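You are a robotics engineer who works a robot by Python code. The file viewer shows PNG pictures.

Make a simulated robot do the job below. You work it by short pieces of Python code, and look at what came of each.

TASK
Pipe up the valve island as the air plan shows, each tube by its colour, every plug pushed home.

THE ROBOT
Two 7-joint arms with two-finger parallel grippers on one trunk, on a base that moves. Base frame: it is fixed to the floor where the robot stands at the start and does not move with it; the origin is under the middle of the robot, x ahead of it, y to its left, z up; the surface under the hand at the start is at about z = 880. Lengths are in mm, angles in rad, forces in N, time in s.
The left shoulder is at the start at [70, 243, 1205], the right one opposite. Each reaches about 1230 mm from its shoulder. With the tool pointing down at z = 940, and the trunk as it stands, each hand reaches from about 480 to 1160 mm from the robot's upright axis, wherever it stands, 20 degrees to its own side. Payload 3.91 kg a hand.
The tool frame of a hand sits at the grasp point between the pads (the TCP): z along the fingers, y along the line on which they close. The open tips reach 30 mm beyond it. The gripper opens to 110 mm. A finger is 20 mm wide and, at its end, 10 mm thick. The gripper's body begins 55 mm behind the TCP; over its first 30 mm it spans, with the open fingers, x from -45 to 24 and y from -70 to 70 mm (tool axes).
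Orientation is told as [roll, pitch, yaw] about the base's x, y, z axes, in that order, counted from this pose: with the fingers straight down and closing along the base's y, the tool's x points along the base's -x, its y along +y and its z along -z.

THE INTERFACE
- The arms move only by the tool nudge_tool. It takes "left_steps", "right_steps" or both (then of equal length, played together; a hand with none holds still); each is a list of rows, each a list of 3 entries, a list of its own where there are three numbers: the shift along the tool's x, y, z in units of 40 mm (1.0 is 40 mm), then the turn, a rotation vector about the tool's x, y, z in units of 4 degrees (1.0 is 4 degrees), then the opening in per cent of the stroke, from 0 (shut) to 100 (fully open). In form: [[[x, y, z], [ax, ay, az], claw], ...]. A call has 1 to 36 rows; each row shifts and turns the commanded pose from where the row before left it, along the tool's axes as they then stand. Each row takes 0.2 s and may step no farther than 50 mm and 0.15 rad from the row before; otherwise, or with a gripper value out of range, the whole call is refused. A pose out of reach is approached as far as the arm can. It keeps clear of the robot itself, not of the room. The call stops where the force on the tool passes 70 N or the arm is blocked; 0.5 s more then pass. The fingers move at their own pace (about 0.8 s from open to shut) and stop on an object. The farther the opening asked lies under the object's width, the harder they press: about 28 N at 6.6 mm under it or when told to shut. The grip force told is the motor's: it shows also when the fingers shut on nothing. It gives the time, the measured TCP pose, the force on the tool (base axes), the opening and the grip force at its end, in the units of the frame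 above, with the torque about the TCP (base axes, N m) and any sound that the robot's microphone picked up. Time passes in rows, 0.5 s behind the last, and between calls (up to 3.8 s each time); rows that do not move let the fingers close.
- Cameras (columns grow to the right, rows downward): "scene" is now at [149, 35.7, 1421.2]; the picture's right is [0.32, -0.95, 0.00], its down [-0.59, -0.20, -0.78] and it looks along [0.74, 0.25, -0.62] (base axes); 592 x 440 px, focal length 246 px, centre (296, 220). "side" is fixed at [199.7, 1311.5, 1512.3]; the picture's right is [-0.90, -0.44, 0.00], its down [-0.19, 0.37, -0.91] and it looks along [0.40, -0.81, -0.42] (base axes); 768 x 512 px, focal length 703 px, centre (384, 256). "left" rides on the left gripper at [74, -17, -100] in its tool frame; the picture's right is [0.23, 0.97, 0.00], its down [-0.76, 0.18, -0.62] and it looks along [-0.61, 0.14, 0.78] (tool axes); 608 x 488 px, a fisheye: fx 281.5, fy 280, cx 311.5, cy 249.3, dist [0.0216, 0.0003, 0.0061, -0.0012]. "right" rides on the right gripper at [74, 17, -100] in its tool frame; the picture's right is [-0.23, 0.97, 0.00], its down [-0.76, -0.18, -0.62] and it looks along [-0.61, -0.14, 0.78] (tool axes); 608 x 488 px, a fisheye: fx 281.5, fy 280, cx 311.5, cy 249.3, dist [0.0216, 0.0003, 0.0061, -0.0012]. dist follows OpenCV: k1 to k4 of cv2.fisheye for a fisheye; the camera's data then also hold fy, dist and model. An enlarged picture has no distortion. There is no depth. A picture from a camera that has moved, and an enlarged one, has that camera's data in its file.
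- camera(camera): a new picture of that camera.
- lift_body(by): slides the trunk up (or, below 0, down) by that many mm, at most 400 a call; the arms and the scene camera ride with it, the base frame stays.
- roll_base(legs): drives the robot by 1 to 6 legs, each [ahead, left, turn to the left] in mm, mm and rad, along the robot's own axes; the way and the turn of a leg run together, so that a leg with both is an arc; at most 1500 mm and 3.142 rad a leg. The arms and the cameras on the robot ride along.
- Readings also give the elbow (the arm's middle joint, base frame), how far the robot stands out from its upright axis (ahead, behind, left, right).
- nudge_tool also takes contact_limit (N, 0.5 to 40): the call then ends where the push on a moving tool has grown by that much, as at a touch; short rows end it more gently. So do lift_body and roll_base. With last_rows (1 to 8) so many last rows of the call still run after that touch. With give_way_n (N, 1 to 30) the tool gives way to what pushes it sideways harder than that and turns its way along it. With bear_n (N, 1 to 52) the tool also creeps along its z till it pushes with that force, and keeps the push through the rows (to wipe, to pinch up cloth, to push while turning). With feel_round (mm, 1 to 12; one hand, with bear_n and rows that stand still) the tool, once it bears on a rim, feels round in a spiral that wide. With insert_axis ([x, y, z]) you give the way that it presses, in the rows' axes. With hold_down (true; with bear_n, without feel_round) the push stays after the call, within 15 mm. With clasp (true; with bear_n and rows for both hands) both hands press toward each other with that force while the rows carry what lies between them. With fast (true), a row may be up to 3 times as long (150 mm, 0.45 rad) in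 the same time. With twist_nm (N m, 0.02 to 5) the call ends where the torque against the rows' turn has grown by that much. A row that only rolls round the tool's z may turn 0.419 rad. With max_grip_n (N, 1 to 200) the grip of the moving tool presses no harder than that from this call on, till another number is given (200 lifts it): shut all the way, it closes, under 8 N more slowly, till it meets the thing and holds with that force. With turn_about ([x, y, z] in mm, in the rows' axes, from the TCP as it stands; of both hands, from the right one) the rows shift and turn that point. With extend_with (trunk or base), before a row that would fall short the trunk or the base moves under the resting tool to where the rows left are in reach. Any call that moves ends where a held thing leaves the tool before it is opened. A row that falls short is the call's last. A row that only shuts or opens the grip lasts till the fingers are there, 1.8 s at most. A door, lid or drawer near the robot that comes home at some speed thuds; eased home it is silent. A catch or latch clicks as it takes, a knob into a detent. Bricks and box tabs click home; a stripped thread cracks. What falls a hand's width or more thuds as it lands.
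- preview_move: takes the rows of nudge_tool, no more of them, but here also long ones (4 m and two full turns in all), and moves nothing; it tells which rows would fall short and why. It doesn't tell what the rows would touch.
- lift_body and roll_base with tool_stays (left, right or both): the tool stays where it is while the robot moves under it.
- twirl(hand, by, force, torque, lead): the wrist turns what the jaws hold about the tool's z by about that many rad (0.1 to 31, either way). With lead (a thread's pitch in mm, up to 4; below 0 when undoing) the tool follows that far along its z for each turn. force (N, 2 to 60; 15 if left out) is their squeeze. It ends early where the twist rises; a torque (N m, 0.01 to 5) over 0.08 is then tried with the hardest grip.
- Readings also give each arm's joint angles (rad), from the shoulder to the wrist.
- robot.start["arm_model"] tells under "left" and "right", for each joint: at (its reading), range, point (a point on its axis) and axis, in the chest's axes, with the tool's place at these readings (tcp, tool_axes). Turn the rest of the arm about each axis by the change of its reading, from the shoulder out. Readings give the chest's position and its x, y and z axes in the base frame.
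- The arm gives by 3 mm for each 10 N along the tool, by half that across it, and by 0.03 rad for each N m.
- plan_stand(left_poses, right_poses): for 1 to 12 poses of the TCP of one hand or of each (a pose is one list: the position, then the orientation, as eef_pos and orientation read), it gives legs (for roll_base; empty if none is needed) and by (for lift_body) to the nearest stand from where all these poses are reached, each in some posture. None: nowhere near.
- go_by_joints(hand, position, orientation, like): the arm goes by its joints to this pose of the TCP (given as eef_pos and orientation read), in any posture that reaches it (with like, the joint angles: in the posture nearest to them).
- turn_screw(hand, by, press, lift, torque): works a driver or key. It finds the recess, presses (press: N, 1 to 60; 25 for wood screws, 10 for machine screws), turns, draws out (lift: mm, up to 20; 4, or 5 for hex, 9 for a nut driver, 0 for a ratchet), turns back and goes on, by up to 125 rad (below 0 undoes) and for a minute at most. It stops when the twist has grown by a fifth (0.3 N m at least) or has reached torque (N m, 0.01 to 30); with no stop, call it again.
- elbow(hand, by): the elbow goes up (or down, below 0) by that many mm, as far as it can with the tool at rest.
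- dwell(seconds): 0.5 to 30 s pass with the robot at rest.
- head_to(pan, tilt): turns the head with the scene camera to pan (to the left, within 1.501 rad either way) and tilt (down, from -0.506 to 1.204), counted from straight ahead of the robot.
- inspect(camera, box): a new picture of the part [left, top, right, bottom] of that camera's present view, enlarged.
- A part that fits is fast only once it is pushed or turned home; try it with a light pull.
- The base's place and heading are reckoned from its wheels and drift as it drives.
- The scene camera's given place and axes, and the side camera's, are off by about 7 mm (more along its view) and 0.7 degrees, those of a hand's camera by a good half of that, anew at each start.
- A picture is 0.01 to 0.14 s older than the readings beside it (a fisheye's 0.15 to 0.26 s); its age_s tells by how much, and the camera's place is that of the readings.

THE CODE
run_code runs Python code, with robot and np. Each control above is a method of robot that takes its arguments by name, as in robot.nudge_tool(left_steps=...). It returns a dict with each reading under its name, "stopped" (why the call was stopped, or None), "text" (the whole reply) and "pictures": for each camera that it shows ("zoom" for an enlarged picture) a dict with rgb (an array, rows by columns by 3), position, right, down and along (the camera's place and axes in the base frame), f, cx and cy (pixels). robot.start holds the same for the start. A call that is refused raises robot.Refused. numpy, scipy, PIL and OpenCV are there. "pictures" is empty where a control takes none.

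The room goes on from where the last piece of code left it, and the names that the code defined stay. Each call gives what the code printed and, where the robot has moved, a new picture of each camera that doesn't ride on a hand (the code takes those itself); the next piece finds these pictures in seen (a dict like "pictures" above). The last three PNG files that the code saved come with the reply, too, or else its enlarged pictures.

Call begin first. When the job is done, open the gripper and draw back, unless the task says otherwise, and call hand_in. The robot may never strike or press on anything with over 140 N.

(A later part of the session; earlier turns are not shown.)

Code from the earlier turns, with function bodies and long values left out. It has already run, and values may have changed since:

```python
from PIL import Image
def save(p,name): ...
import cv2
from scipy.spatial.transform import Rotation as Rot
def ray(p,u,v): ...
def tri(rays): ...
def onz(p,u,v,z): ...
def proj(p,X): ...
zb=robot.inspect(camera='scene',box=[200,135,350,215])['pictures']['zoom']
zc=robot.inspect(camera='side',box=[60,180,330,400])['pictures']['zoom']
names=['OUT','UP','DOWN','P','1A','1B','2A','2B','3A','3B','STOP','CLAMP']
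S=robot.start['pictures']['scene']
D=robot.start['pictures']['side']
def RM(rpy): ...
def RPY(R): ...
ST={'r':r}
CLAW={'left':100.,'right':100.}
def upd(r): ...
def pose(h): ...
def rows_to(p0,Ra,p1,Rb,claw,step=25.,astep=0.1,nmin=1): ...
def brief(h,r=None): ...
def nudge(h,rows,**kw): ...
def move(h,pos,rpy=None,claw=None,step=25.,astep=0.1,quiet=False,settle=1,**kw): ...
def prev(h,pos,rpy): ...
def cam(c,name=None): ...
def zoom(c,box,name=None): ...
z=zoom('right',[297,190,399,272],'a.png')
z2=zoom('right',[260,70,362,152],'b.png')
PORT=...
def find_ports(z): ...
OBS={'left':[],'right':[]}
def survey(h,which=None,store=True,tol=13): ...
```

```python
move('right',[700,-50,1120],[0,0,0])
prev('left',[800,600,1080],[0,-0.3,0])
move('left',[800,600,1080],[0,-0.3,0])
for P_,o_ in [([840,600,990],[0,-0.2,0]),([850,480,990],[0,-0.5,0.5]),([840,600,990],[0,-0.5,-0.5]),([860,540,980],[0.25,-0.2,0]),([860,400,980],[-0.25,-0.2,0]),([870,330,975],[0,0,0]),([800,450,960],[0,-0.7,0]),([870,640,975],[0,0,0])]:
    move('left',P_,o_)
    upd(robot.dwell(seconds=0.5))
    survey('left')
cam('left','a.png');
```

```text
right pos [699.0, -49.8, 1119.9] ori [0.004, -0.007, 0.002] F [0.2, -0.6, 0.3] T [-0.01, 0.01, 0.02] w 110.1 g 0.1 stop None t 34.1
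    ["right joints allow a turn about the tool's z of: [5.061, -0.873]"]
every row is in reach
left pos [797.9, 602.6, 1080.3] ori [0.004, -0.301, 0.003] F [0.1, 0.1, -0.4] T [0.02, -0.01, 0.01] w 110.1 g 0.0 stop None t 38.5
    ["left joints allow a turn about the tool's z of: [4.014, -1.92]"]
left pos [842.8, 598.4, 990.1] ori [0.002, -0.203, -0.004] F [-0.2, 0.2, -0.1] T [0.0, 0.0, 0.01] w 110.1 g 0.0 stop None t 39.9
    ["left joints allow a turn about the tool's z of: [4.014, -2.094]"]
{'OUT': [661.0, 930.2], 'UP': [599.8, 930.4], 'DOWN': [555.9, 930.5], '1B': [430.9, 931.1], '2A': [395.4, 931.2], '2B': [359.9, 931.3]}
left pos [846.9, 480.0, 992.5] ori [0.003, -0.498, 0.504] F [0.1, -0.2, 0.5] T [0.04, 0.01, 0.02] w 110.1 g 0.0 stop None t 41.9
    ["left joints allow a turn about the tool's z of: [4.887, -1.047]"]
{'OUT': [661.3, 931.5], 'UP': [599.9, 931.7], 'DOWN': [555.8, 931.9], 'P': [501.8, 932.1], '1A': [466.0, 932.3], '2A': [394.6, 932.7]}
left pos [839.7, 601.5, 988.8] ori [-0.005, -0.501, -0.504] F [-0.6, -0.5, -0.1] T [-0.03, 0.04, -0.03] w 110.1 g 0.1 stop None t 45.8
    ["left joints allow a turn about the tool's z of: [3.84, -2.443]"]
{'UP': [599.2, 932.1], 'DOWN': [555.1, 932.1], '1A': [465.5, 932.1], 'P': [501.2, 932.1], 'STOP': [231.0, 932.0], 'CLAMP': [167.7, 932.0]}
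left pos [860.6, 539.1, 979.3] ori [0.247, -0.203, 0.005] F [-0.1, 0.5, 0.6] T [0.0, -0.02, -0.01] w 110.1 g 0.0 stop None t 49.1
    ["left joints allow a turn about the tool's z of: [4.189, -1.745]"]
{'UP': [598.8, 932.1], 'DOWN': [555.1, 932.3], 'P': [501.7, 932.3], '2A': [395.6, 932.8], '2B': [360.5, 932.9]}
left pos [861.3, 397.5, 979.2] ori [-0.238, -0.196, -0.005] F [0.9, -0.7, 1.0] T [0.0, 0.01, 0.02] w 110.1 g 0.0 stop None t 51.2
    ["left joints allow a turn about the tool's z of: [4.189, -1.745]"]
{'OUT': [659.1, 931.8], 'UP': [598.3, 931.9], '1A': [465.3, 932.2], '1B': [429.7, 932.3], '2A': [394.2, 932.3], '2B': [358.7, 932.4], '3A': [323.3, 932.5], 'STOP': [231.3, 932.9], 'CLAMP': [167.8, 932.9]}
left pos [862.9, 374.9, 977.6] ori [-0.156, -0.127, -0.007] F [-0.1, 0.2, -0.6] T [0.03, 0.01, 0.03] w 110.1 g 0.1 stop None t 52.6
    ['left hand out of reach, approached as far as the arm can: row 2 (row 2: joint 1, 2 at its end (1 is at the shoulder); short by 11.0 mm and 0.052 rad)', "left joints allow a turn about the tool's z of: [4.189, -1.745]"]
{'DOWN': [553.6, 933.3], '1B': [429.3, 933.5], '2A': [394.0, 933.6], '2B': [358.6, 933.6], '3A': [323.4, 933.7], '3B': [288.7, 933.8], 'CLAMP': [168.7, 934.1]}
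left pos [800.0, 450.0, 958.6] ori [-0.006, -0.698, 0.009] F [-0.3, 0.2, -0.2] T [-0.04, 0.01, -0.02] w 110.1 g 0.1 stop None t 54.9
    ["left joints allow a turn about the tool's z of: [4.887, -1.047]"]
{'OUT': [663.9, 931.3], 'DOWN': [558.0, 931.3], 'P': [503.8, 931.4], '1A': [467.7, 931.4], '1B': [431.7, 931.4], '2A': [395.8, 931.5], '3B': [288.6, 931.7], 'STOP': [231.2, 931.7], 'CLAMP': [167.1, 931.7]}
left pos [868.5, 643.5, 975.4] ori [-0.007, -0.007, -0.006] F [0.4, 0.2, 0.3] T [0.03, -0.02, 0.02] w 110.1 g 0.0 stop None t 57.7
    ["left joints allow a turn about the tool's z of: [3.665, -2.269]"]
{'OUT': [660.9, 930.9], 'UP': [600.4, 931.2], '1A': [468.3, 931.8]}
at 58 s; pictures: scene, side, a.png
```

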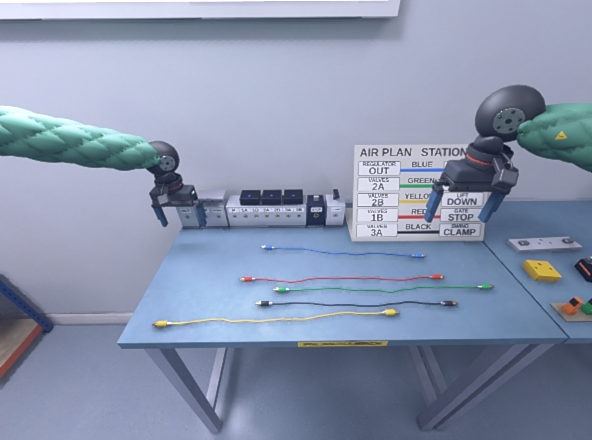

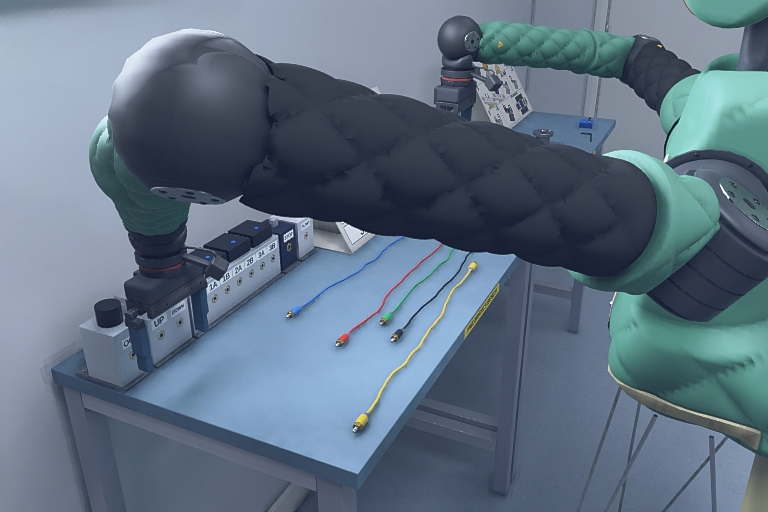

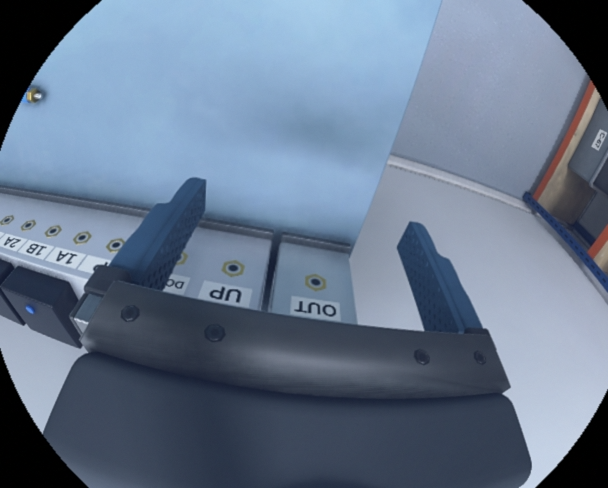

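```python
from scipy.optimize import least_squares
def camR(p):
    C=np.stack([p['right'],p['down'],p['along']],1).astype(float)
    U,_,Vt=np.linalg.svd(C);return U@Vt
for h in OBS:
    for ob in OBS[h][:3]:
        print(h,ob['R'].T@(ob['cam']['position']-ob['tcp']),Rot.from_matrix(ob['R'].T@camR(ob['cam'])).as_rotvec())
views=[(h,ob) for h in ('left','right') for ob in OBS[h]]
def res(x,ret=False):
    E={'left':x[0:6],'right':x[6:12]};P=x[12:48].reshape(12,3);V=x[48:].reshape(-1,6)
    out=[];pr=[]
    for (h,ob),v in zip(views,V):
        C=camR(ob['cam']);o=ob['cam']['position']
        dR=Rot.from_rotvec(v[3:]).as_matrix()
        o2=ob['tcp']+dR@(o+C@E[h][:3]-ob['tcp'])+v[:3];C2=dR@C@Rot.from_rotvec(E[h][3:]).as_matrix()
        for n,(o_,d,Y) in ob['got'].items():
            dc=C.T@d;q=C2.T@(P[names.index(n)]-o2);q/=np.linalg.norm(q)
            out+=list(np.cross(q,dc)/0.0005)
        pr+=list(v[:3]/0.6)+list(v[3:]/0.002)
    for h in E: pr+=list(E[h][:3]/4)+list(E[h][3:]/0.007)
    if ret: return np.array(out),V
    return np.array(out+pr)
x0=np.concatenate([np.zeros(12),np.array([PORT[n] for n in names]).ravel(),np.zeros(6*len(views))])
sol=least_squares(res,x0,x_scale='jac',loss='soft_l1')
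x=sol.x;cov=np.linalg.inv(sol.jac.T@sol.jac);sd=np.sqrt(np.diag(cov))
print(x[:6],sd[:6]);print(x[6:12],sd[6:12])
for i,n in enumerate(names): print(n,x[12+3*i:15+3*i],sd[12+3*i:15+3*i])
o,V=res(x,True);print(o.std(),np.abs(o).max());print(V*[1,1,1,1000,1000,1000])
```

```text
left [  73.582  -16.968 -100.532] [-0.565 -0.448  1.287]
left [  73.361  -17.222 -100.573] [-0.568 -0.449  1.289]
left [  72.288  -18.894 -100.716] [-0.57  -0.45   1.289]
right [ 71.807  18.207 -98.591] [-0.476 -0.603  1.723]
right [  72.864   16.648 -100.832] [-0.476 -0.601  1.722]
right [  74.031   19.38  -100.09 ] [-0.479 -0.603  1.722]
[ 1.795 -4.061  0.18  -0.004 -0.001 -0.002] [0.811 0.963 0.746 0.003 0.002 0.002]
[-2.17   0.324  2.426  0.005  0.005  0.001] [0.819 0.979 0.776 0.003 0.002 0.002]
OUT [936.427 661.9   928.263] [0.801 0.823 0.941]
UP [936.766 600.875 928.266] [0.738 0.774 0.87 ]
DOWN [936.991 556.888 928.323] [0.709 0.776 0.846]
P [937.287 502.92  928.333] [0.691 0.785 0.829]
1A [937.502 466.969 928.365] [0.69  0.787 0.818]
1B [937.727 431.001 928.376] [0.705 0.793 0.819]
2A [937.957 395.08  928.408] [0.722 0.797 0.824]
2B [938.159 359.136 928.434] [0.75  0.809 0.837]
3A [938.383 323.202 928.446] [0.789 0.822 0.858]
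3B [938.638 287.315 928.476] [0.826 0.841 0.877]
STOP [939.008 229.445 928.538] [0.911 0.9   0.931]
CLAMP [939.505 164.49  928.481] [1.027 1.047 1.011]
0.2029407654023232 2.550964337890038
[[ 0.757  0.111  0.397  0.308 -0.7   -0.52 ]
 [-0.082  0.437 -0.192 -0.12   0.242 -0.063]
 [-0.056  0.276 -0.873 -0.362  0.59   0.217]
 [-0.465 -0.192 -0.299 -0.735  0.442 -0.284]
 [ 0.061  0.543  0.402  0.482 -0.323  0.683]
 [-0.47   0.037 -0.104 -0.179  0.292  0.895]
 [ 0.406 -1.541 -0.005  0.419 -0.108 -0.402]
 [ 0.242 -0.216  0.335  0.255 -0.34  -0.35 ]
 [-0.451  0.913  0.187  0.534  0.141  0.067]
 [ 0.224  1.312 -0.37   2.489  0.185 -1.396]
 [ 0.638 -1.485  0.508 -0.604 -0.726 -0.776]
 [ 0.566 -0.745 -0.431  0.84   0.136  0.154]
 [-0.627  0.111  0.042  1.043  0.217 -0.175]
 [-0.433 -0.517 -0.127 -0.157  0.325  0.189]
 [ 0.246  0.196 -0.269 -7.486  0.054  0.851]
 [-0.448 -0.137  1.058 -0.716 -0.727  0.717]]
at 58 s; pictures: none, as the robot has not moved
```

```python
EC={'left':x[0:6].copy(),'right':x[6:12].copy()}
for i,n in enumerate(names): PORT[n]=x[12+3*i:15+3*i].copy()
NOM={'left':(np.array([74.,-17,-100]),np.array([[0.23,0.97,0],[-0.76,0.18,-0.62],[-0.61,0.14,0.78]]).T),
     'right':(np.array([74.,17,-100]),np.array([[-0.23,0.97,0],[-0.76,-0.18,-0.62],[-0.61,-0.14,0.78]]).T)}
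for h in NOM:
    ts=np.array([ob['R'].T@(ob['cam']['position']-ob['tcp']) for ob in OBS[h]])
    Rm=Rot.from_matrix(np.array([ob['R'].T@camR(ob['cam']) for ob in OBS[h]]))
    print(h,ts.mean(0),ts.std(0),Rm.mean().as_matrix().T,Rm.as_rotvec().std(0))
def fix(p,h):
    q=dict(p);C=camR(p);q['position']=p['position']+C@EC[h][:3]
    C2=C@Rot.from_rotvec(EC[h][3:]).as_matrix();q['right'],q['down'],q['along']=C2.T
    q['raw']=p
    return q
def hcam(h,name=None): return fix(cam(h,name),h)
def hzoom(h,X,half=51,name=None):
    p=hcam(h);u,v=proj(p,X)
    u=np.clip(u,half,608-half);v=np.clip(v,half,488-half)
    return fix(zoom(h,[u-half,v-half,u+half,v+half],name),h)
def rectify(z,O,ex,ey,half=40,s=8):
    # image columns along ex, rows along ey
    g=(np.arange(2*half*s)+.5)/s-half
    A,B=np.meshgrid(g,g)
    X=np.array(O,float)+A[...,None]*np.array(ex,float)+B[...,None]*np.array(ey,float)-z['position']
    c=X@np.stack([z['right'],z['down'],z['along']],1)
    if 'fy' in z and z.get('dist') is not None:
        r_=np.hypot(c[...,0],c[...,1]);th=np.arctan2(r_,c[...,2]);k=z['dist']
        td=th*(1+k[0]*th**2+k[1]*th**4+k[2]*th**6+k[3]*th**8)
        u=z['cx']+z['f']*td*c[...,0]/r_;v=z['cy']+z['fy']*td*c[...,1]/r_
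    else:
        u=z['cx']+z['f']*c[...,0]/c[...,2];v=z['cy']+z['f']*c[...,1]/c[...,2]
    return cv2.remap(z['rgb'],(u-.5).astype(np.float32),(v-.5).astype(np.float32),cv2.INTER_LINEAR)
def grid(im,half=40,s=8,st=10):
    im=im.copy()
    for k in range(-half//st*st,half+1,st):
        t=int((k+half)*s)
        ov=im.copy();col=(255,0,0) if k==0 else (255,255,255)
        cv2.line(ov,(t,0),(t,im.shape[0]),col,1);cv2.line(ov,(0,t),(im.shape[1],t),col,1)
        im=cv2.addWeighted(ov,.4,im,.6,0)
        cv2.putText(im,str(k),(t+2,12),0,.4,(255,255,0),1);cv2.putText(im,str(k),(2,t-2),0,.4,(255,255,0),1)
    return im
def sv(im,name): Image.fromarray(im).save(name)
def gripR(yaw,pitch=-0.2): return RM([0,pitch,yaw])
move('left',[830,600,1030],[0,-0.2,0],claw=50)
prev('left',[828,393,980],[0,-0.2,1.57])
```

```text
left [  73.616  -17.331 -100.571] [0.629 1.021 0.649] [[ 0.227  0.974 -0.   ]
 [-0.762  0.178 -0.623]
 [-0.607  0.142  0.782]] [0.002 0.001 0.001]
right [  73.109   18.103 -100.379] [0.681 0.761 0.788] [[-0.227  0.974  0.001]
 [-0.762 -0.177 -0.623]
 [-0.607 -0.142  0.782]] [0.001 0.001 0.001]
left pos [830.6, 597.9, 1031.2] ori [0.007, -0.196, -0.003] F [-0.2, 0.8, 0.7] T [0.0, -0.01, -0.01] w 54.7 g 0.0 stop None t 59.7
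    ["left joints allow a turn about the tool's z of: [4.014, -2.094]"]
left hand would fall short: row 11, 12 (row 11: joint 1, 2 at its end (1 is at the shoulder); short by 19.0 mm and 0.14 rad; another posture of the arm reaches the last pose; with extend_with the robot looks for a place from which the rows are in reach)
at 60 s; pictures: scene, side
```

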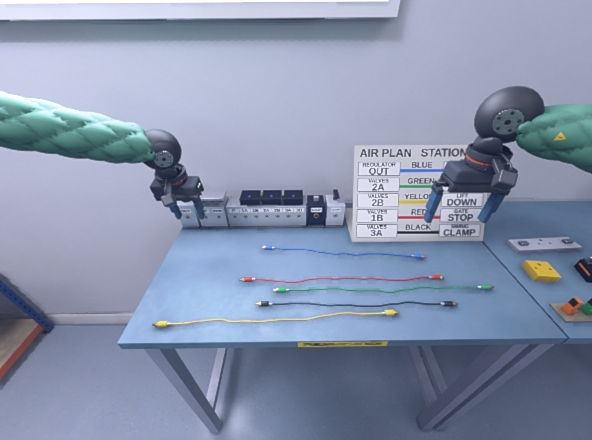

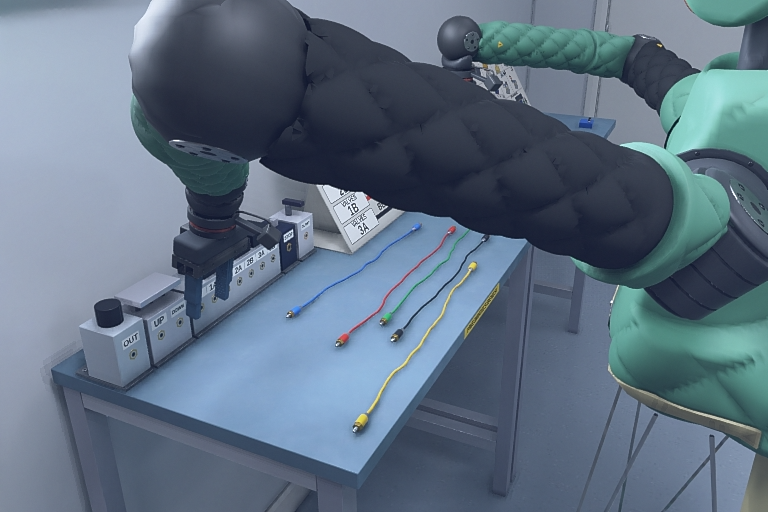

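```python
AM=robot.start['arm_model']
def FK(h,q,r=None):
    r=r or ST['r'];m=AM[h];T=np.eye(4);pts=[]
    for i in range(7):
        a=np.array(m['axis'][i]);a=a/np.linalg.norm(a);p=np.array(m['point'][i])
        pts.append(T[:3,:3]@p+T[:3,3])
        Ri=Rot.from_rotvec(a*(q[i]-m['at'][i])).as_matrix();Ti=np.eye(4);Ti[:3,:3]=Ri;Ti[:3,3]=p-Ri@p
        T=T@Ti
    C=np.array(r['chest axes']).T;c=np.array(r['chest position'])
    return c+C@(T[:3,:3]@m['tcp']+T[:3,3]),C@T[:3,:3]@np.array(m['tool_axes']).T,[c+C@p for p in pts]
for h in('left','right'):
    q=ST['r'][h+'_joint angles'];P_,R_,pts=FK(h,q);print(h,q,P_,RPY(R_),pts[3],ST['r'][h+'_elbow'],ST['r'][h+'_eef_pos'])
def IK(h,pos,R,q0,w=0.02):
    rg=np.array(AM[h]['range'])
    def f(q):
        P_,R_,_=FK(h,q)
        return np.concatenate([(P_-pos)/100,Rot.from_matrix(R_@R.T).as_rotvec(),w*(q-q0)])
    s=least_squares(f,np.clip(q0,rg[:,0]+.01,rg[:,1]-.01),bounds=(rg[:,0],rg[:,1]))
    return s.x,np.abs(s.fun[:6]).max()
for q0 in ([1.3,0.4,1.1,1.7,1.4,-1.6,0.],[1.3,0.4,1.1,1.7,-1.4,1.6,0.]):
  for P_,o_ in [([830,600,1030],[0,-.2,0]),([828,393,912],[0,-.2,1.57]),([630,380,912],[0,-.2,1.57]),([578,608,912],[0,-.2,1.57]),([915,662,953],[0,-.2,0]),([915,323,953],[0,-.2,0])]:
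    q,e=IK('left',np.array(P_),RM(o_),np.array(q0));print(P_,q,round(e,4),FK('left',q)[2][3])
```

```text
left [-0.831, 2.276, 0.668, 2.061, 1.672, -1.007, 1.012] [ 824.801  594.109 1037.652] [ 0.01  -0.203 -0.001] [ 481.967  929.614 1433.653] [478.0, 936.5, 1431.3] [830.6, 597.9, 1031.2]
right [1.689, 1.25, -1.457, 2.236, -1.408, 1.712, -2.145] [ 691.469  -56.42  1123.462] [ 0.011 -0.013  0.002] [ 392.126 -452.772 1228.869] [393.1, -447.9, 1234.1] [699.4, -50.5, 1120.8]
[830, 600, 1030] [ 0.8    0.795 -0.54   2.046  1.078 -2.007  0.8  ] 0.0008 [494.373 907.43  956.375]
[828, 393, 912] [ 0.358 -0.401 -0.101  1.992 -0.751 -2.007  1.279] 0.2867 [398.262 321.295 752.249]
[630, 380, 912] [-0.02  -0.401 -0.368  2.401 -0.902 -2.007  1.252] 0.3614 [214.595 312.896 710.932]
[578, 608, 912] [ 0.519  1.085 -0.692  2.493  1.135 -2.007  2.698] 0.0021 [ 351.057 1002.149  983.976]
[915, 662, 953] [ 0.653  0.609 -0.312  1.808  0.765 -2.007  0.437] 0.0006 [492.01  835.12  870.387]
[915, 323, 953] [ 0.887  0.303 -0.769  1.756  0.739 -2.007  0.901] 0.0009 [613.086 671.591 895.386]
[830, 600, 1030] [ 0.822  0.818 -0.575  2.046 -2.041  1.982 -2.325] 0.0008 [493.449 915.626 967.944]
[828, 393, 912] [ 1.058  0.56  -1.135  1.888 -2.026  2.007 -0.414] 0.001 [612.874 793.428 986.477]
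[630, 380, 912] [ 1.057  0.643 -1.279  2.305 -1.901  2.007 -0.008] 0.0011 [591.285 830.198 992.558]
[578, 608, 912] [ 0.522  1.085 -0.695  2.492 -2.006  2.007 -0.442] 0.0012 [ 351.591 1002.234  984.546]
[915, 662, 953] [ 0.786  0.814 -0.599  1.808 -2.144  1.817 -2.537] 0.0009 [485.627 913.861 955.56 ]
[915, 323, 953] [ 1.036  0.418 -0.987  1.756 -2.205  1.863 -2.099] 0.0007 [636.666 726.056 965.319]
at 60 s; pictures: none, as the robot has not moved
```

```python
for q0 in ([1.7,0.7,-1.7,2.0,1.6,-1.6,0.8],):
  for P_,o_ in [([780,520,1100],[0,-.2,0]),([828,393,912],[0,-.2,1.57]),([630,380,912],[0,-.2,1.57]),([578,608,912],[0,-.2,1.57]),([915,662,953],[0,-.2,0]),([915,323,953],[0,-.2,0])]:
    q,e=IK('left',np.array(P_),RM(o_),np.array(q0));print(P_,q,round(e,4),FK('left',q)[2][3])
for q0 in ([1.7,0.7,-1.7,2.0,-1.5,1.6,-1.8],):
  for P_,o_ in [([795,-70,912],[0,-.2,-1.57]),([680,-205,912],[0,-.2,-1.57]),([605,70,912],[0,-.2,-1.57]),([915,503,953],[0,-.2,0]),([915,164,953],[0,-.2,0])]:
    q,e=IK('right',np.array(P_),RM(o_),np.array(q0));print(P_,q,round(e,4),FK('right',q)[2][3])
```

```text
[780, 520, 1100] [ 1.761  0.989 -1.623  2.157  1.535 -1.52   1.171] 0.0001 [ 513.356  964.828 1267.375]
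[828, 393, 912] [ 1.519  0.618 -1.711  1.888  1.422 -1.61   2.853] 0.0007 [ 651.588  817.102 1177.452]
[630, 380, 912] [ 0.981  0.649 -1.196  2.316  1.197 -2.007  3.002] 0.0878 [573.57  833.88  966.607]
[578, 608, 912] [ 1.479  1.233 -1.765  2.492  1.272 -1.614  2.854] 0.0007 [ 403.    1032.085 1180.763]
[915, 662, 953] [ 1.594  1.037 -1.727  1.808  1.409 -1.292  0.803] 0.0002 [ 497.478  980.638 1208.619]
[915, 323, 953] [ 1.569  0.533 -1.69   1.756  1.357 -1.383  1.255] 0.0002 [ 674.815  776.7   1200.987]
[795, -70, 912] [ 1.569  1.073 -1.777  2.013 -1.78   1.551 -0.612] 0.0004 [ 478.961 -408.814 1192.575]
[680, -205, 912] [ 1.581  1.427 -1.805  2.183 -1.847  1.53  -0.789] 0.0004 [ 301.569 -480.979 1192.831]
[605, 70, 912] [ 1.497  0.981 -1.761  2.432 -1.811  1.643 -0.103] 0.0006 [ 518.434 -380.136 1169.335]
[915, 503, 953] [ 1.593  0.103 -1.725  1.455 -1.73   1.386 -1.763] 0.0001 [ 730.922   29.352 1209.211]
[915, 164, 953] [ 1.609  0.686 -1.742  1.813 -1.765  1.342 -1.982] 0.0001 [ 630.512 -265.5   1211.808]
at 60 s; pictures: none, as the robot has not moved
```

```python
move('left',[720,640,1180],[0,-0.2,0])
q,e=IK('left',np.array([720,600,1180]),RM([0,-.2,0]),np.array([1.76,0.99,-1.62,2.16,-1.6,1.52,-1.97]));print(q,e)
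try:
    r=upd(robot.go_by_joints(hand='left',position=[720,600,1180],orientation=[0,-0.2,0],like=list(map(float,q))));print(r['text'])
except robot.Refused as ex: print('refused',ex)
```

```text
left pos [723.4, 640.1, 1180.1] ori [-0.002, -0.198, 0.0] F [-0.5, 0.3, 0.5] T [-0.01, 0.03, 0.03] w 54.7 g 0.0 stop None t 62.4
    ["left joints allow a turn about the tool's z of: [3.84, -2.269]"]
[ 1.863  1.174 -1.547  2.233 -1.472  1.632 -2.076] 4.641813304539628e-05
time_s: 71.7
left_eef_pos: [720.5, 600.5, 1179.5]
left_orientation: [0.002, -0.195, 0.0]
left_contact_force: [0.2, 0.6, -0.1]
left_wrist_torque: [0.03, -0.03, -0.01]
left_gripper_width: 54.7
left_grasp_force: 0.1
left_joint angles: [1.792, 1.171, -1.452, 2.255, -1.482, 1.672, -2.053]
left_elbow: [427.9, 1024.4, 1265.7]
right_eef_pos: [699.5, -51.4, 1121.4]
right_orientation: [0.006, -0.007, 0.002]
right_contact_force: [-0.9, -1.3, -0.6]
right_wrist_torque: [0.01, -0.03, 0.0]
right_gripper_width: 110.1
right_grasp_force: 0.0
right_joint angles: [1.696, 1.25, -1.475, 2.236, -1.414, 1.702, -2.147]
right_elbow: [392.1, -445.5, 1239.0]
trunk travel left (down, up): [-650.0, 290.0]
robot x, y, heading: [117.8, 296.7, 0.0]
stands out: [640.0, 270.0, 809.0, 828.0]
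chest position: [126.5, 297.4, 1207.6]
chest axes: [[1.0, -0.0015, -0.0073], [0.0015, 1.0, 0.0002], [0.0073, -0.0002, 1.0]]
head pan, tilt: [0.002, 0.648]
at 72 s; pictures: scene, side
```

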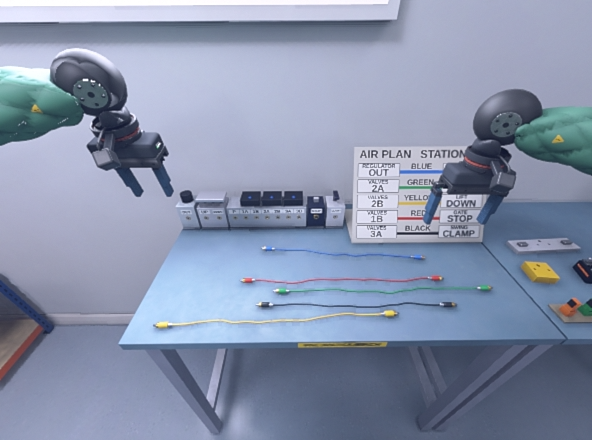

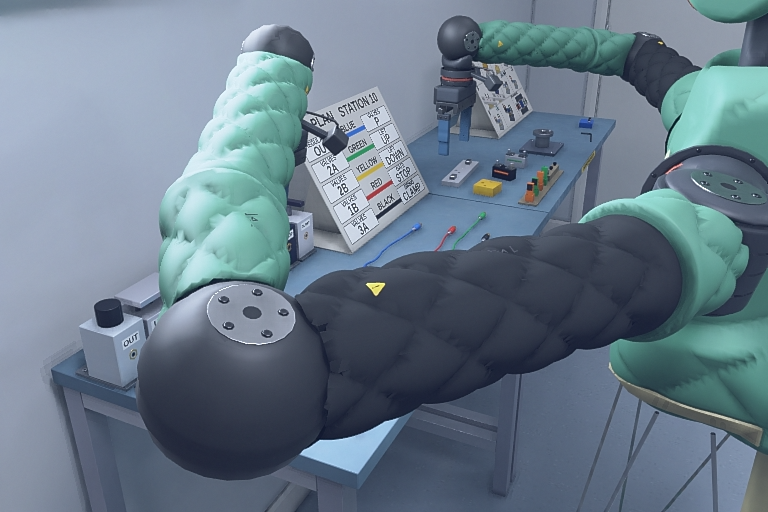

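```python
move('left',[828,393,975],[0,-0.2,1.57],claw=36)
move('right',[793,-70,975],[0,-0.2,-1.57],claw=36)
upd(robot.dwell(seconds=0.5))
ZP=887.5
zl=hzoom('left',[828,393,ZP],70);zr=hzoom('right',[793,-70,ZP],70)
# view: up = +x, left = +y
EX=[0,-1,0];EY=[-1,0,0]
sv(np.hstack([grid(rectify(zl,[828,393,ZP],EX,EY)),grid(rectify(zr,[793,-70,ZP],EX,EY))]),'a.png')
sv(np.hstack([zl['rgb'],zr['rgb']]),'b.png')
print(ST['r']['text'])
```

```text
left pos [829.5, 392.2, 976.1] ori [-0.007, -0.2, 1.567] F [-0.3, -0.3, -0.1] T [0.03, -0.01, -0.03] w 39.7 g 0.0 stop None t 76.2
    ["left joints allow a turn about the tool's z of: [2.618, -3.316]"]
right pos [793.8, -69.4, 973.5] ori [-0.002, -0.206, -1.577] F [-0.8, -0.3, -0.3] T [0.0, 0.02, 0.01] w 39.2 g 0.0 stop None t 80.6
    ["right joints allow a turn about the tool's z of: [3.665, -2.269]"]
time_s: 81.1
left_eef_pos: [829.6, 392.1, 976.0]
left_orientation: [-0.007, -0.202, 1.567]
left_contact_force: [0.5, 0.9, -0.5]
left_mean force: [-0.28, 0.0, -0.04]
left_wrist_torque: [0.0, 0.01, 0.02]
left_gripper_width: 39.7
left_grasp_force: 0.0
left_joint angles: [1.588, 0.628, -1.658, 1.929, -1.653, 1.681, -0.274]
left_elbow: [649.6, 826.5, 1205.7]
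right_eef_pos: [793.6, -69.5, 973.5]
right_orientation: [-0.002, -0.206, -1.577]
right_contact_force: [-0.7, 0.5, 0.0]
right_mean force: [0.16, -0.15, 0.06]
right_wrist_torque: [0.01, 0.02, 0.0]
right_gripper_width: 39.2
right_grasp_force: 0.1
right_joint angles: [1.534, 1.105, -1.597, 2.054, -1.738, 1.691, -0.621]
right_elbow: [461.2, -412.5, 1193.9]
trunk travel left (down, up): [-645.0, 295.0]
robot x, y, heading: [117.8, 296.7, 0.0]
stands out: [766.0, 270.0, 608.0, 795.0]
chest position: [130.3, 295.2, 1201.9]
chest axes: [[1.0, -0.0015, -0.0095], [0.0015, 1.0, 0.0018], [0.0095, -0.0018, 1.0]]
head pan, tilt: [0.002, 0.648]
at 81 s; pictures: scene, side, a.png, b.png
```

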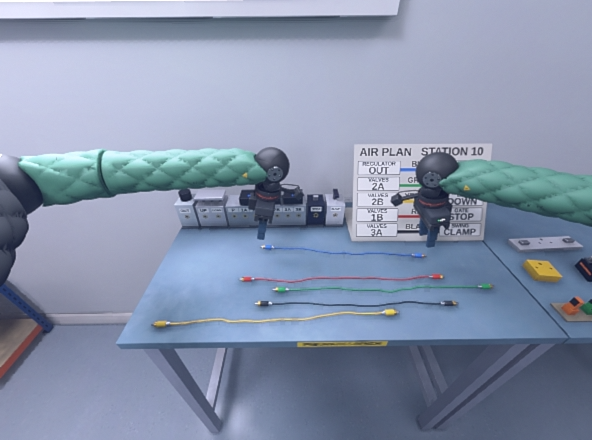

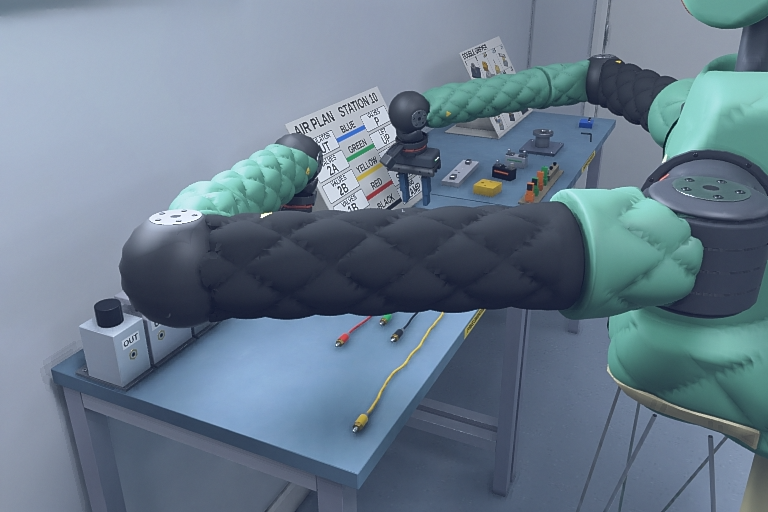

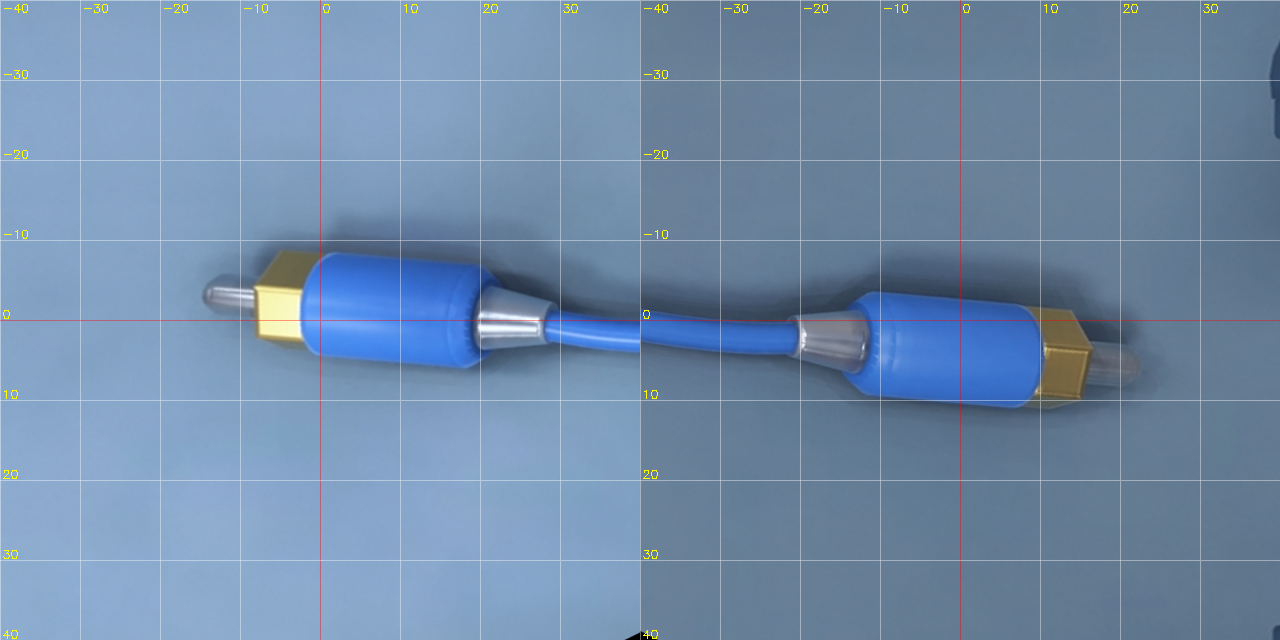

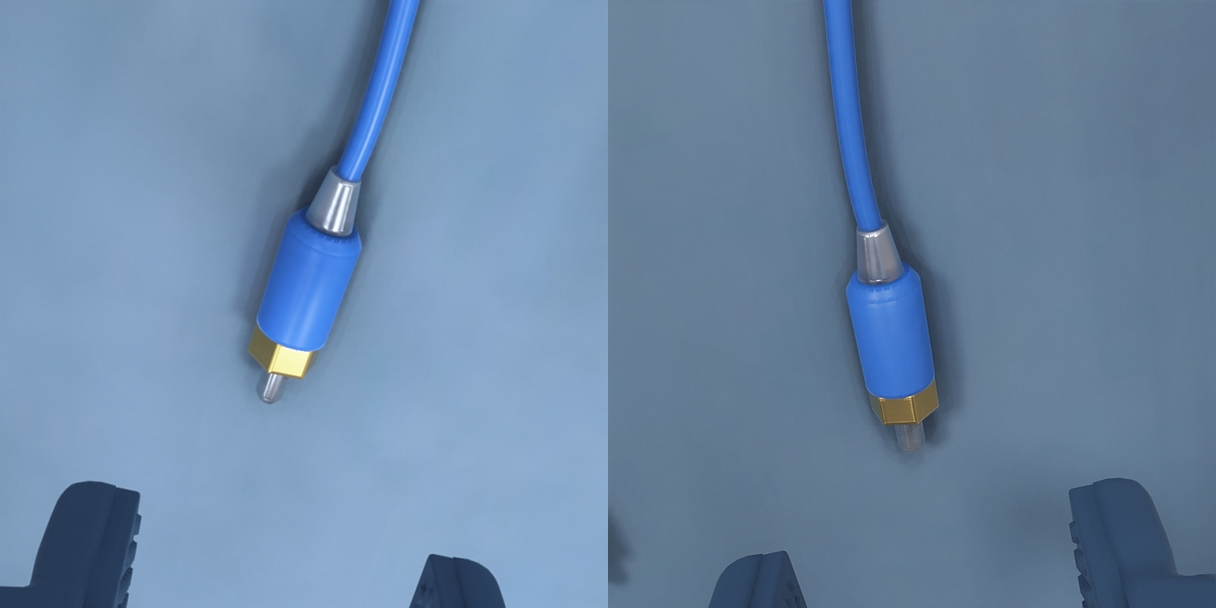

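```python
move('left',[760,385,960],[0,-0.2,1.57])
move('right',[730,-65,960],[0,-0.2,-1.57])
upd(robot.dwell(seconds=0.5))
zl2=hzoom('left',[828,393,ZP],70);zr2=hzoom('right',[793,-70,ZP],70)
sv(np.hstack([grid(rectify(zl2,[828,393,ZP],EX,EY)),grid(rectify(zr2,[793,-70,ZP],EX,EY))]),'a.png')
print(zl['position'],zl2['position'],zr['position'],zr2['position'])
```

```text
left pos [759.0, 383.1, 962.0] ori [0.0, -0.202, 1.571] F [0.4, 0.5, 0.7] T [0.0, 0.02, -0.03] w 39.7 g 0.0 stop None t 82.0
    ["left joints allow a turn about the tool's z of: [2.793, -3.142]"]
right pos [729.8, -65.9, 959.6] ori [-0.004, -0.194, -1.567] F [0.7, 1.0, -0.1] T [-0.01, 0.0, 0.01] w 39.2 g 0.0 stop None t 83.3
    ["right joints allow a turn about the tool's z of: [3.491, -2.443]"]
[ 843.262  296.816 1055.395] [ 776.948  290.113 1040.702] [ 809.573   20.767 1056.298] [ 745.589   22.656 1043.282]
at 84 s; pictures: scene, side, a.png
```

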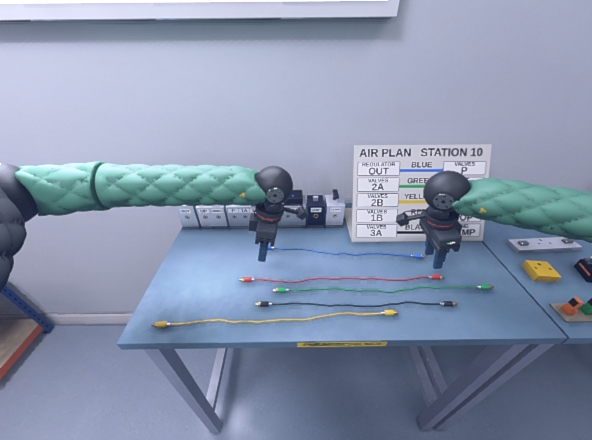

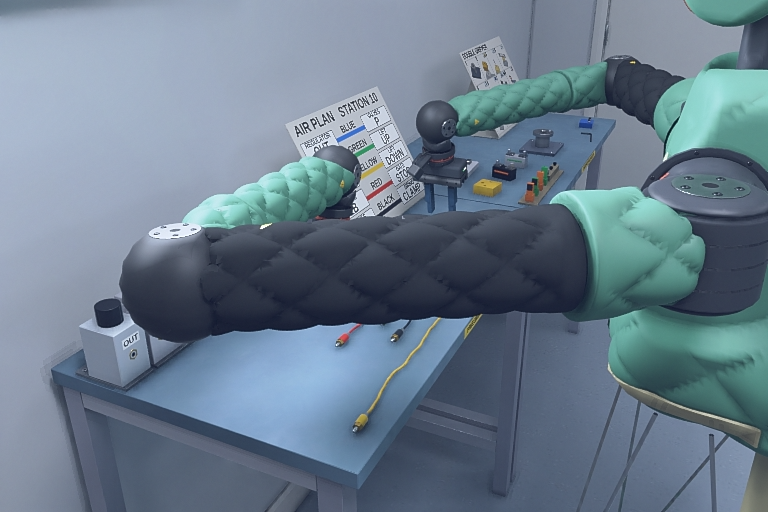

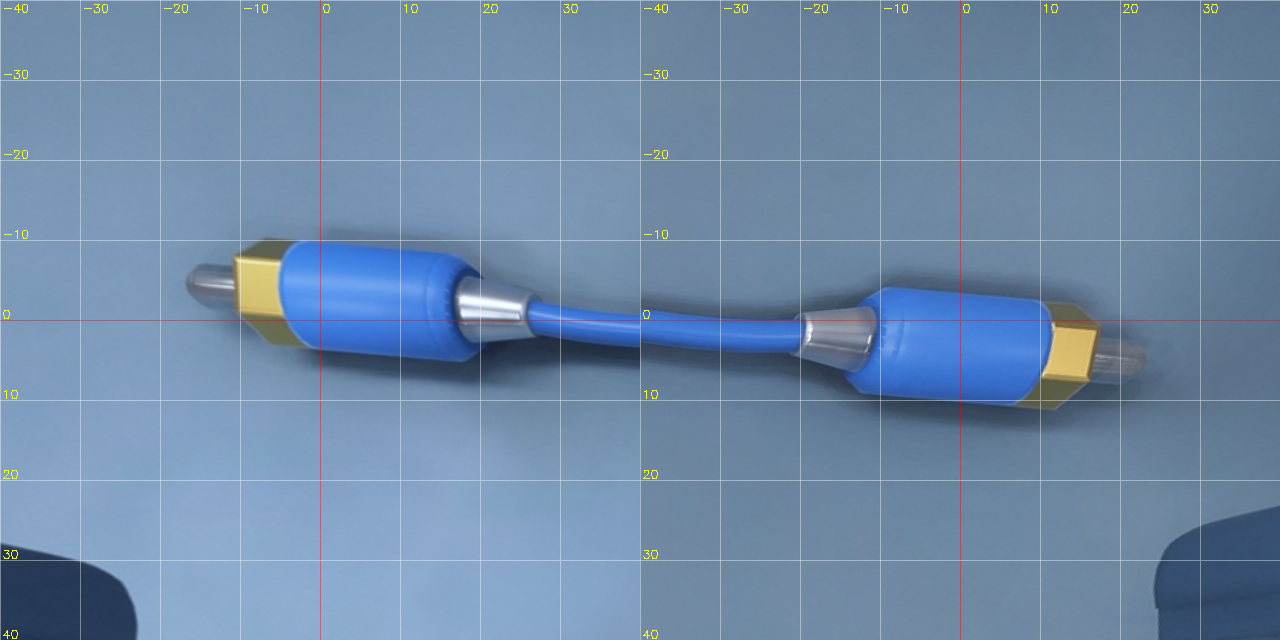

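```python
PITCH=-0.1
ZP=889.
def plug_from(z,O,tip,tail,ex=EX,ey=EY):
    out=[]
    for a,b in (tip,tail):
        X=np.array(O,float)+a*np.array(ex)+b*np.array(ey);o=z['position'];out.append(o+(X-o)*(ZP-o[2])/(X[2]-o[2]))
    d=out[0]-out[1];L=np.linalg.norm(d);d/=L
    C=(out[0]+out[1])/2-d*3.7
    return C,float(np.arctan2(d[1],d[0])),L
GZ=25.5
def grasp_pose(C,yaw,up=0):
    R=RM([0,PITCH,yaw]);return C-R[:,2]*GZ+[0,0,up],R
PL={}
PL['left']=plug_from(zl,[828,393,887.5],(-14.8,-3.0),(28.8,0.6))
PL['right']=plug_from(zr,[793,-70,887.5],(22.7,5.8),(-21,1.9))
print(PL)
for h in('left','right'):
    C,yaw,L=PL[h]
    move(h,*grasp_pose(C,yaw,45),claw=32,quiet=True)
    move(h,*grasp_pose(C,yaw,12),step=12)
upd(robot.dwell(seconds=0.5))
def inhand_view(h,C,half=30):
    # rectified to the plane of the plug's axis, nose up; centred on the tool's grasp point
    p,R=pose(h);f=-R[:,0].copy();f[2]=0;f/=np.linalg.norm(f);l=np.cross([0,0,1],f)
    z=hzoom(h,C,70)
    O=p+R[:,2]*GZ;O[2]=C[2]
    return z,O,-l,-f,grid(rectify(z,O,-l,-f,half,10),half,10,5)
IV={h:inhand_view(h,PL[h][0]) for h in PL}
sv(np.hstack([IV[h][4] for h in PL]),'a.png')
```

```text
{'left': (array([829.021, 381.516, 889.   ]), 1.488414396203205, np.float64(43.35751670014813)), 'right': (array([789.66 , -66.351, 889.   ]), -1.6598053694367134, np.float64(43.48380469796835))}
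left pos [828.5, 378.9, 928.2] ori [-0.001, -0.098, 1.492] F [-0.2, 0.3, 1.0] T [-0.01, 0.01, 0.01] w 34.8 g 0.0 stop None t 85.8
    ["left joints allow a turn about the tool's z of: [2.618, -3.316]"]
right pos [789.5, -61.5, 927.6] ori [0.001, -0.103, -1.658] F [-0.9, -0.4, -1.1] T [0.01, 0.0, -0.02] w 35.2 g 0.0 stop None t 88.0
    ["right joints allow a turn about the tool's z of: [3.491, -2.443]"]
at 89 s; pictures: scene, side, a.png
```

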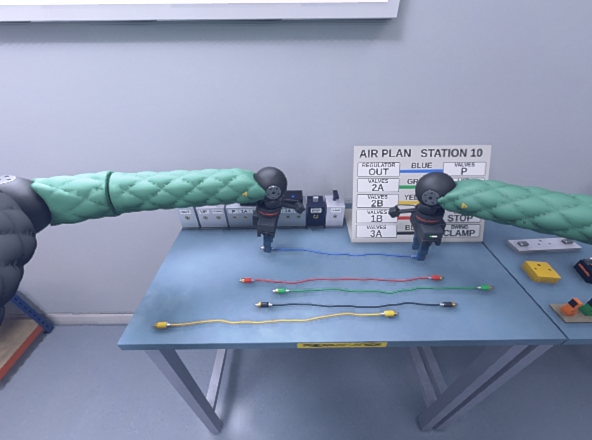

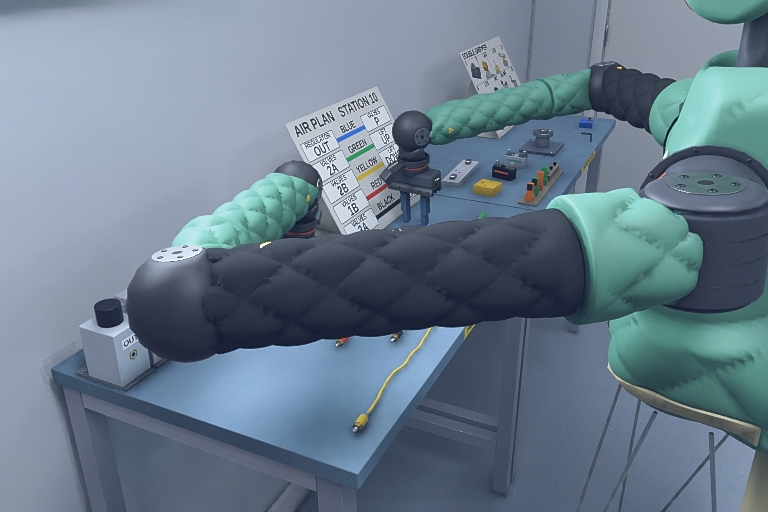

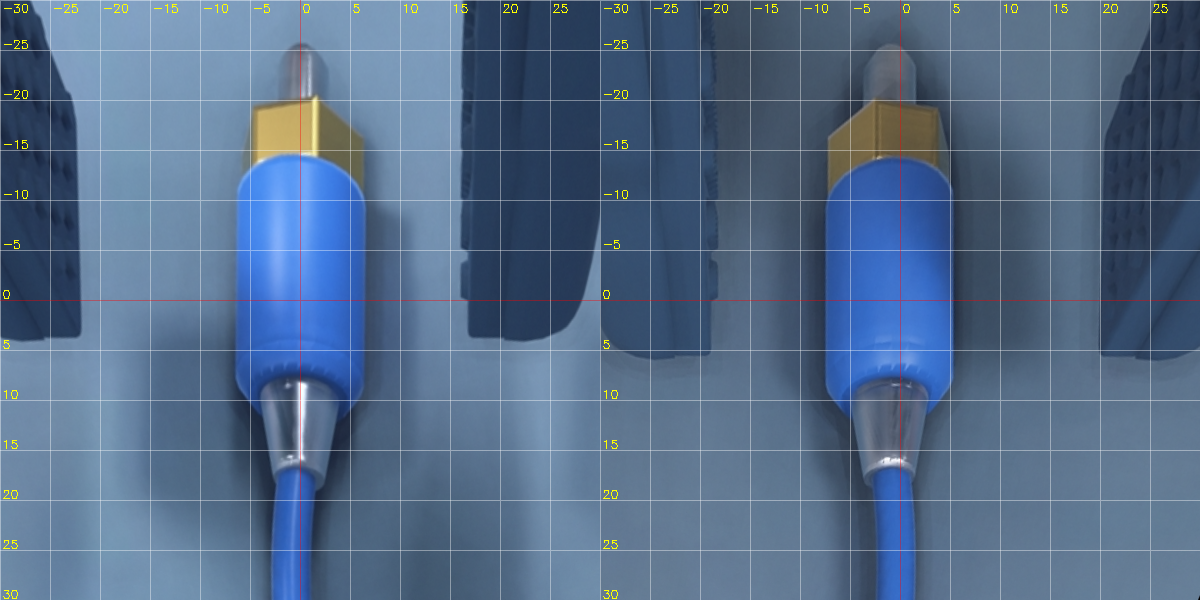

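```python
def rel(h,d,n=None,step=10.,settle=1,claw=None,quiet=False,**kw):
    p,R=pose(h);d=np.array(d,float)
    if claw is not None: CLAW[h]=claw
    n=n or int(max(1,np.ceil(np.linalg.norm(d)/step)))
    rows=[[list(map(float,R.T@d/n/40)),[0,0,0],float(CLAW[h])]]*n+[[[0,0,0],[0,0,0],float(CLAW[h])]]*settle
    r=nudge(h,rows,**kw)
    if not quiet or r['stopped']: brief(h)
    return r
rel('left',[1.5,0,-6]);rel('right',[0.7,0,-6])
for h in('left','right'):
    r=rel(h,[0,0,-14],step=0.7,contact_limit=3,settle=0)
    r=upd(robot.dwell(seconds=0.5));print(r[h+'_mean force'],r[h+'_eef_pos'])
IV={h:inhand_view(h,PL[h][0]) for h in PL}
sv(np.hstack([IV[h][4] for h in PL]),'a.png')
```

```text
left pos [828.8, 379.2, 921.0] ori [-0.001, -0.098, 1.492] F [0.2, 0.6, 0.6] T [0.0, -0.01, 0.0] w 34.8 g 0.0 stop None t 89.1
    ["left joints allow a turn about the tool's z of: [2.618, -3.316]"]
right pos [791.6, -61.8, 921.3] ori [-0.001, -0.103, -1.658] F [-0.6, 0.5, -0.3] T [-0.03, 0.01, 0.04] w 35.2 g 0.1 stop None t 89.7
    ["right joints allow a turn about the tool's z of: [3.491, -2.443]"]
left pos [829.3, 379.4, 911.4] ori [0.0, -0.098, 1.492] F [-0.1, -1.1, 0.7] T [-0.01, 0.02, 0.0] w 34.8 g 0.0 stop stopped in row 16 (left hand): the force on the tool changed by as much as was asked; the commanded pose now lies on the row's line, as far along as the tool got t 93.4
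    ["left joints allow a turn about the tool's z of: [2.618, -3.491]", "stopped in row 16 (left hand): the force on the tool changed by as much as was asked; the commanded pose now lies on the row's line, as far along as the tool got"]
[0.07, -0.62, 1.05] [831.0, 379.4, 911.1]
right pos [790.5, -61.9, 910.2] ori [0.001, -0.103, -1.658] F [-0.6, -0.2, -0.1] T [-0.03, 0.03, -0.02] w 35.2 g 0.0 stop stopped in row 18 (right hand): the force on the tool changed by as much as was asked; the commanded pose now lies on the row's line, as far along as the tool got t 98.0
    ["right joints allow a turn about the tool's z of: [3.491, -2.443]", "stopped in row 18 (right hand): the force on the tool changed by as much as was asked; the commanded pose now lies on the row's line, as far along as the tool got"]
[-0.39, 0.27, 0.08] [790.4, -61.9, 910.4]
at 99 s; pictures: scene, side, a.png
```

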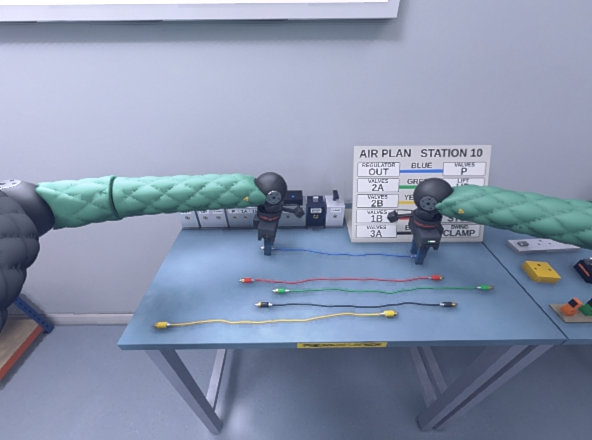

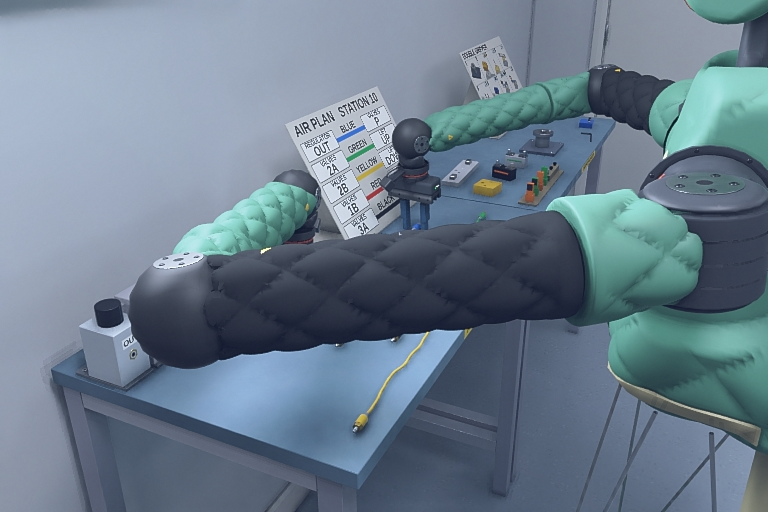

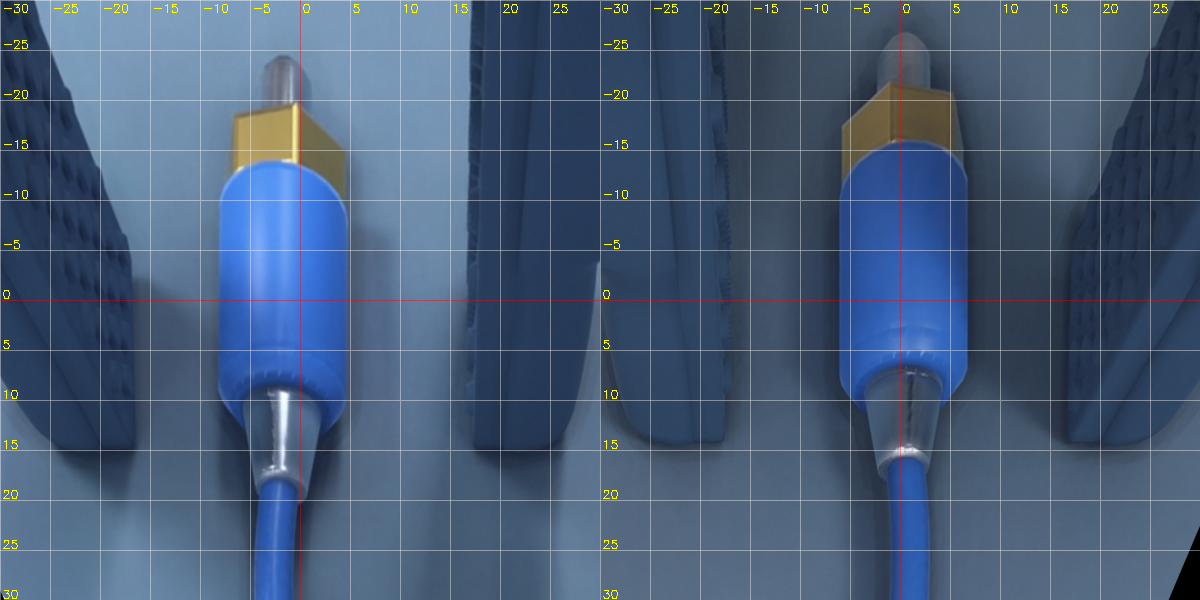

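```python
ZP=886.5;GZ=25.2
rel('left',[-1.6,0.3,0.9]);rel('right',[0,-2,0.9])
def grip(hs,claw,n=5,**kw):
    for h in hs: CLAW[h]=claw
    r=upd(robot.nudge_tool(**{h+'_steps':[[[0,0,0],[0,0,0],float(claw)]]*n for h in hs},**kw))
    for h in hs: brief(h)
    return r
grip(['left','right'],16,n=3)
grip(['left','right'],0)
GR={}
for h in PL:
    C=PL[h][0].copy();C[2]=ZP
    IV[h]=inhand_view(h,C);GR[h]=pose(h)
sv(np.hstack([IV[h][4] for h in PL]),'a.png')
```

```text
left pos [828.4, 379.7, 912.5] ori [-0.001, -0.098, 1.492] F [0.2, 0.0, 0.1] T [-0.03, 0.01, -0.01] w 34.8 g 0.1 stop None t 100.0
    ["left joints allow a turn about the tool's z of: [2.618, -3.316]"]
right pos [792.0, -64.2, 911.7] ori [0.001, -0.103, -1.658] F [0.8, -0.3, 0.1] T [0.0, -0.02, 0.02] w 35.2 g 0.1 stop None t 100.6
    ["right joints allow a turn about the tool's z of: [3.491, -2.443]"]
left pos [827.9, 379.0, 911.8] ori [0.0, -0.1, 1.493] F [0.3, -0.5, 0.6] T [-0.01, 0.01, 0.0] w 17.9 g 0.1 stop None t 101.8
    ["left joints allow a turn about the tool's z of: [2.618, -3.316]", "right joints allow a turn about the tool's z of: [3.491, -2.443]"]
right pos [792.1, -64.1, 912.0] ori [-0.001, -0.101, -1.658] F [-0.5, 0.9, -0.7] T [0.02, -0.03, -0.02] w 17.3 g 0.1 stop None t 101.8
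    ["left joints allow a turn about the tool's z of: [2.618, -3.316]", "right joints allow a turn about the tool's z of: [3.491, -2.443]"]
left pos [828.0, 379.1, 912.3] ori [0.0, -0.1, 1.492] F [-0.1, -0.1, 1.2] T [0.0, -0.01, 0.01] w 12.1 g 28.0 stop None t 103.4
    ["left joints allow a turn about the tool's z of: [2.618, -3.316]", "right joints allow a turn about the tool's z of: [3.491, -2.443]"]
right pos [792.1, -64.1, 912.1] ori [-0.001, -0.101, -1.658] F [0.1, 0.1, 0.1] T [0.0, 0.0, -0.01] w 11.6 g 28.0 stop None t 103.4
    ["left joints allow a turn about the tool's z of: [2.618, -3.316]", "right joints allow a turn about the tool's z of: [3.491, -2.443]"]
at 103 s; pictures: scene, side, a.png
```

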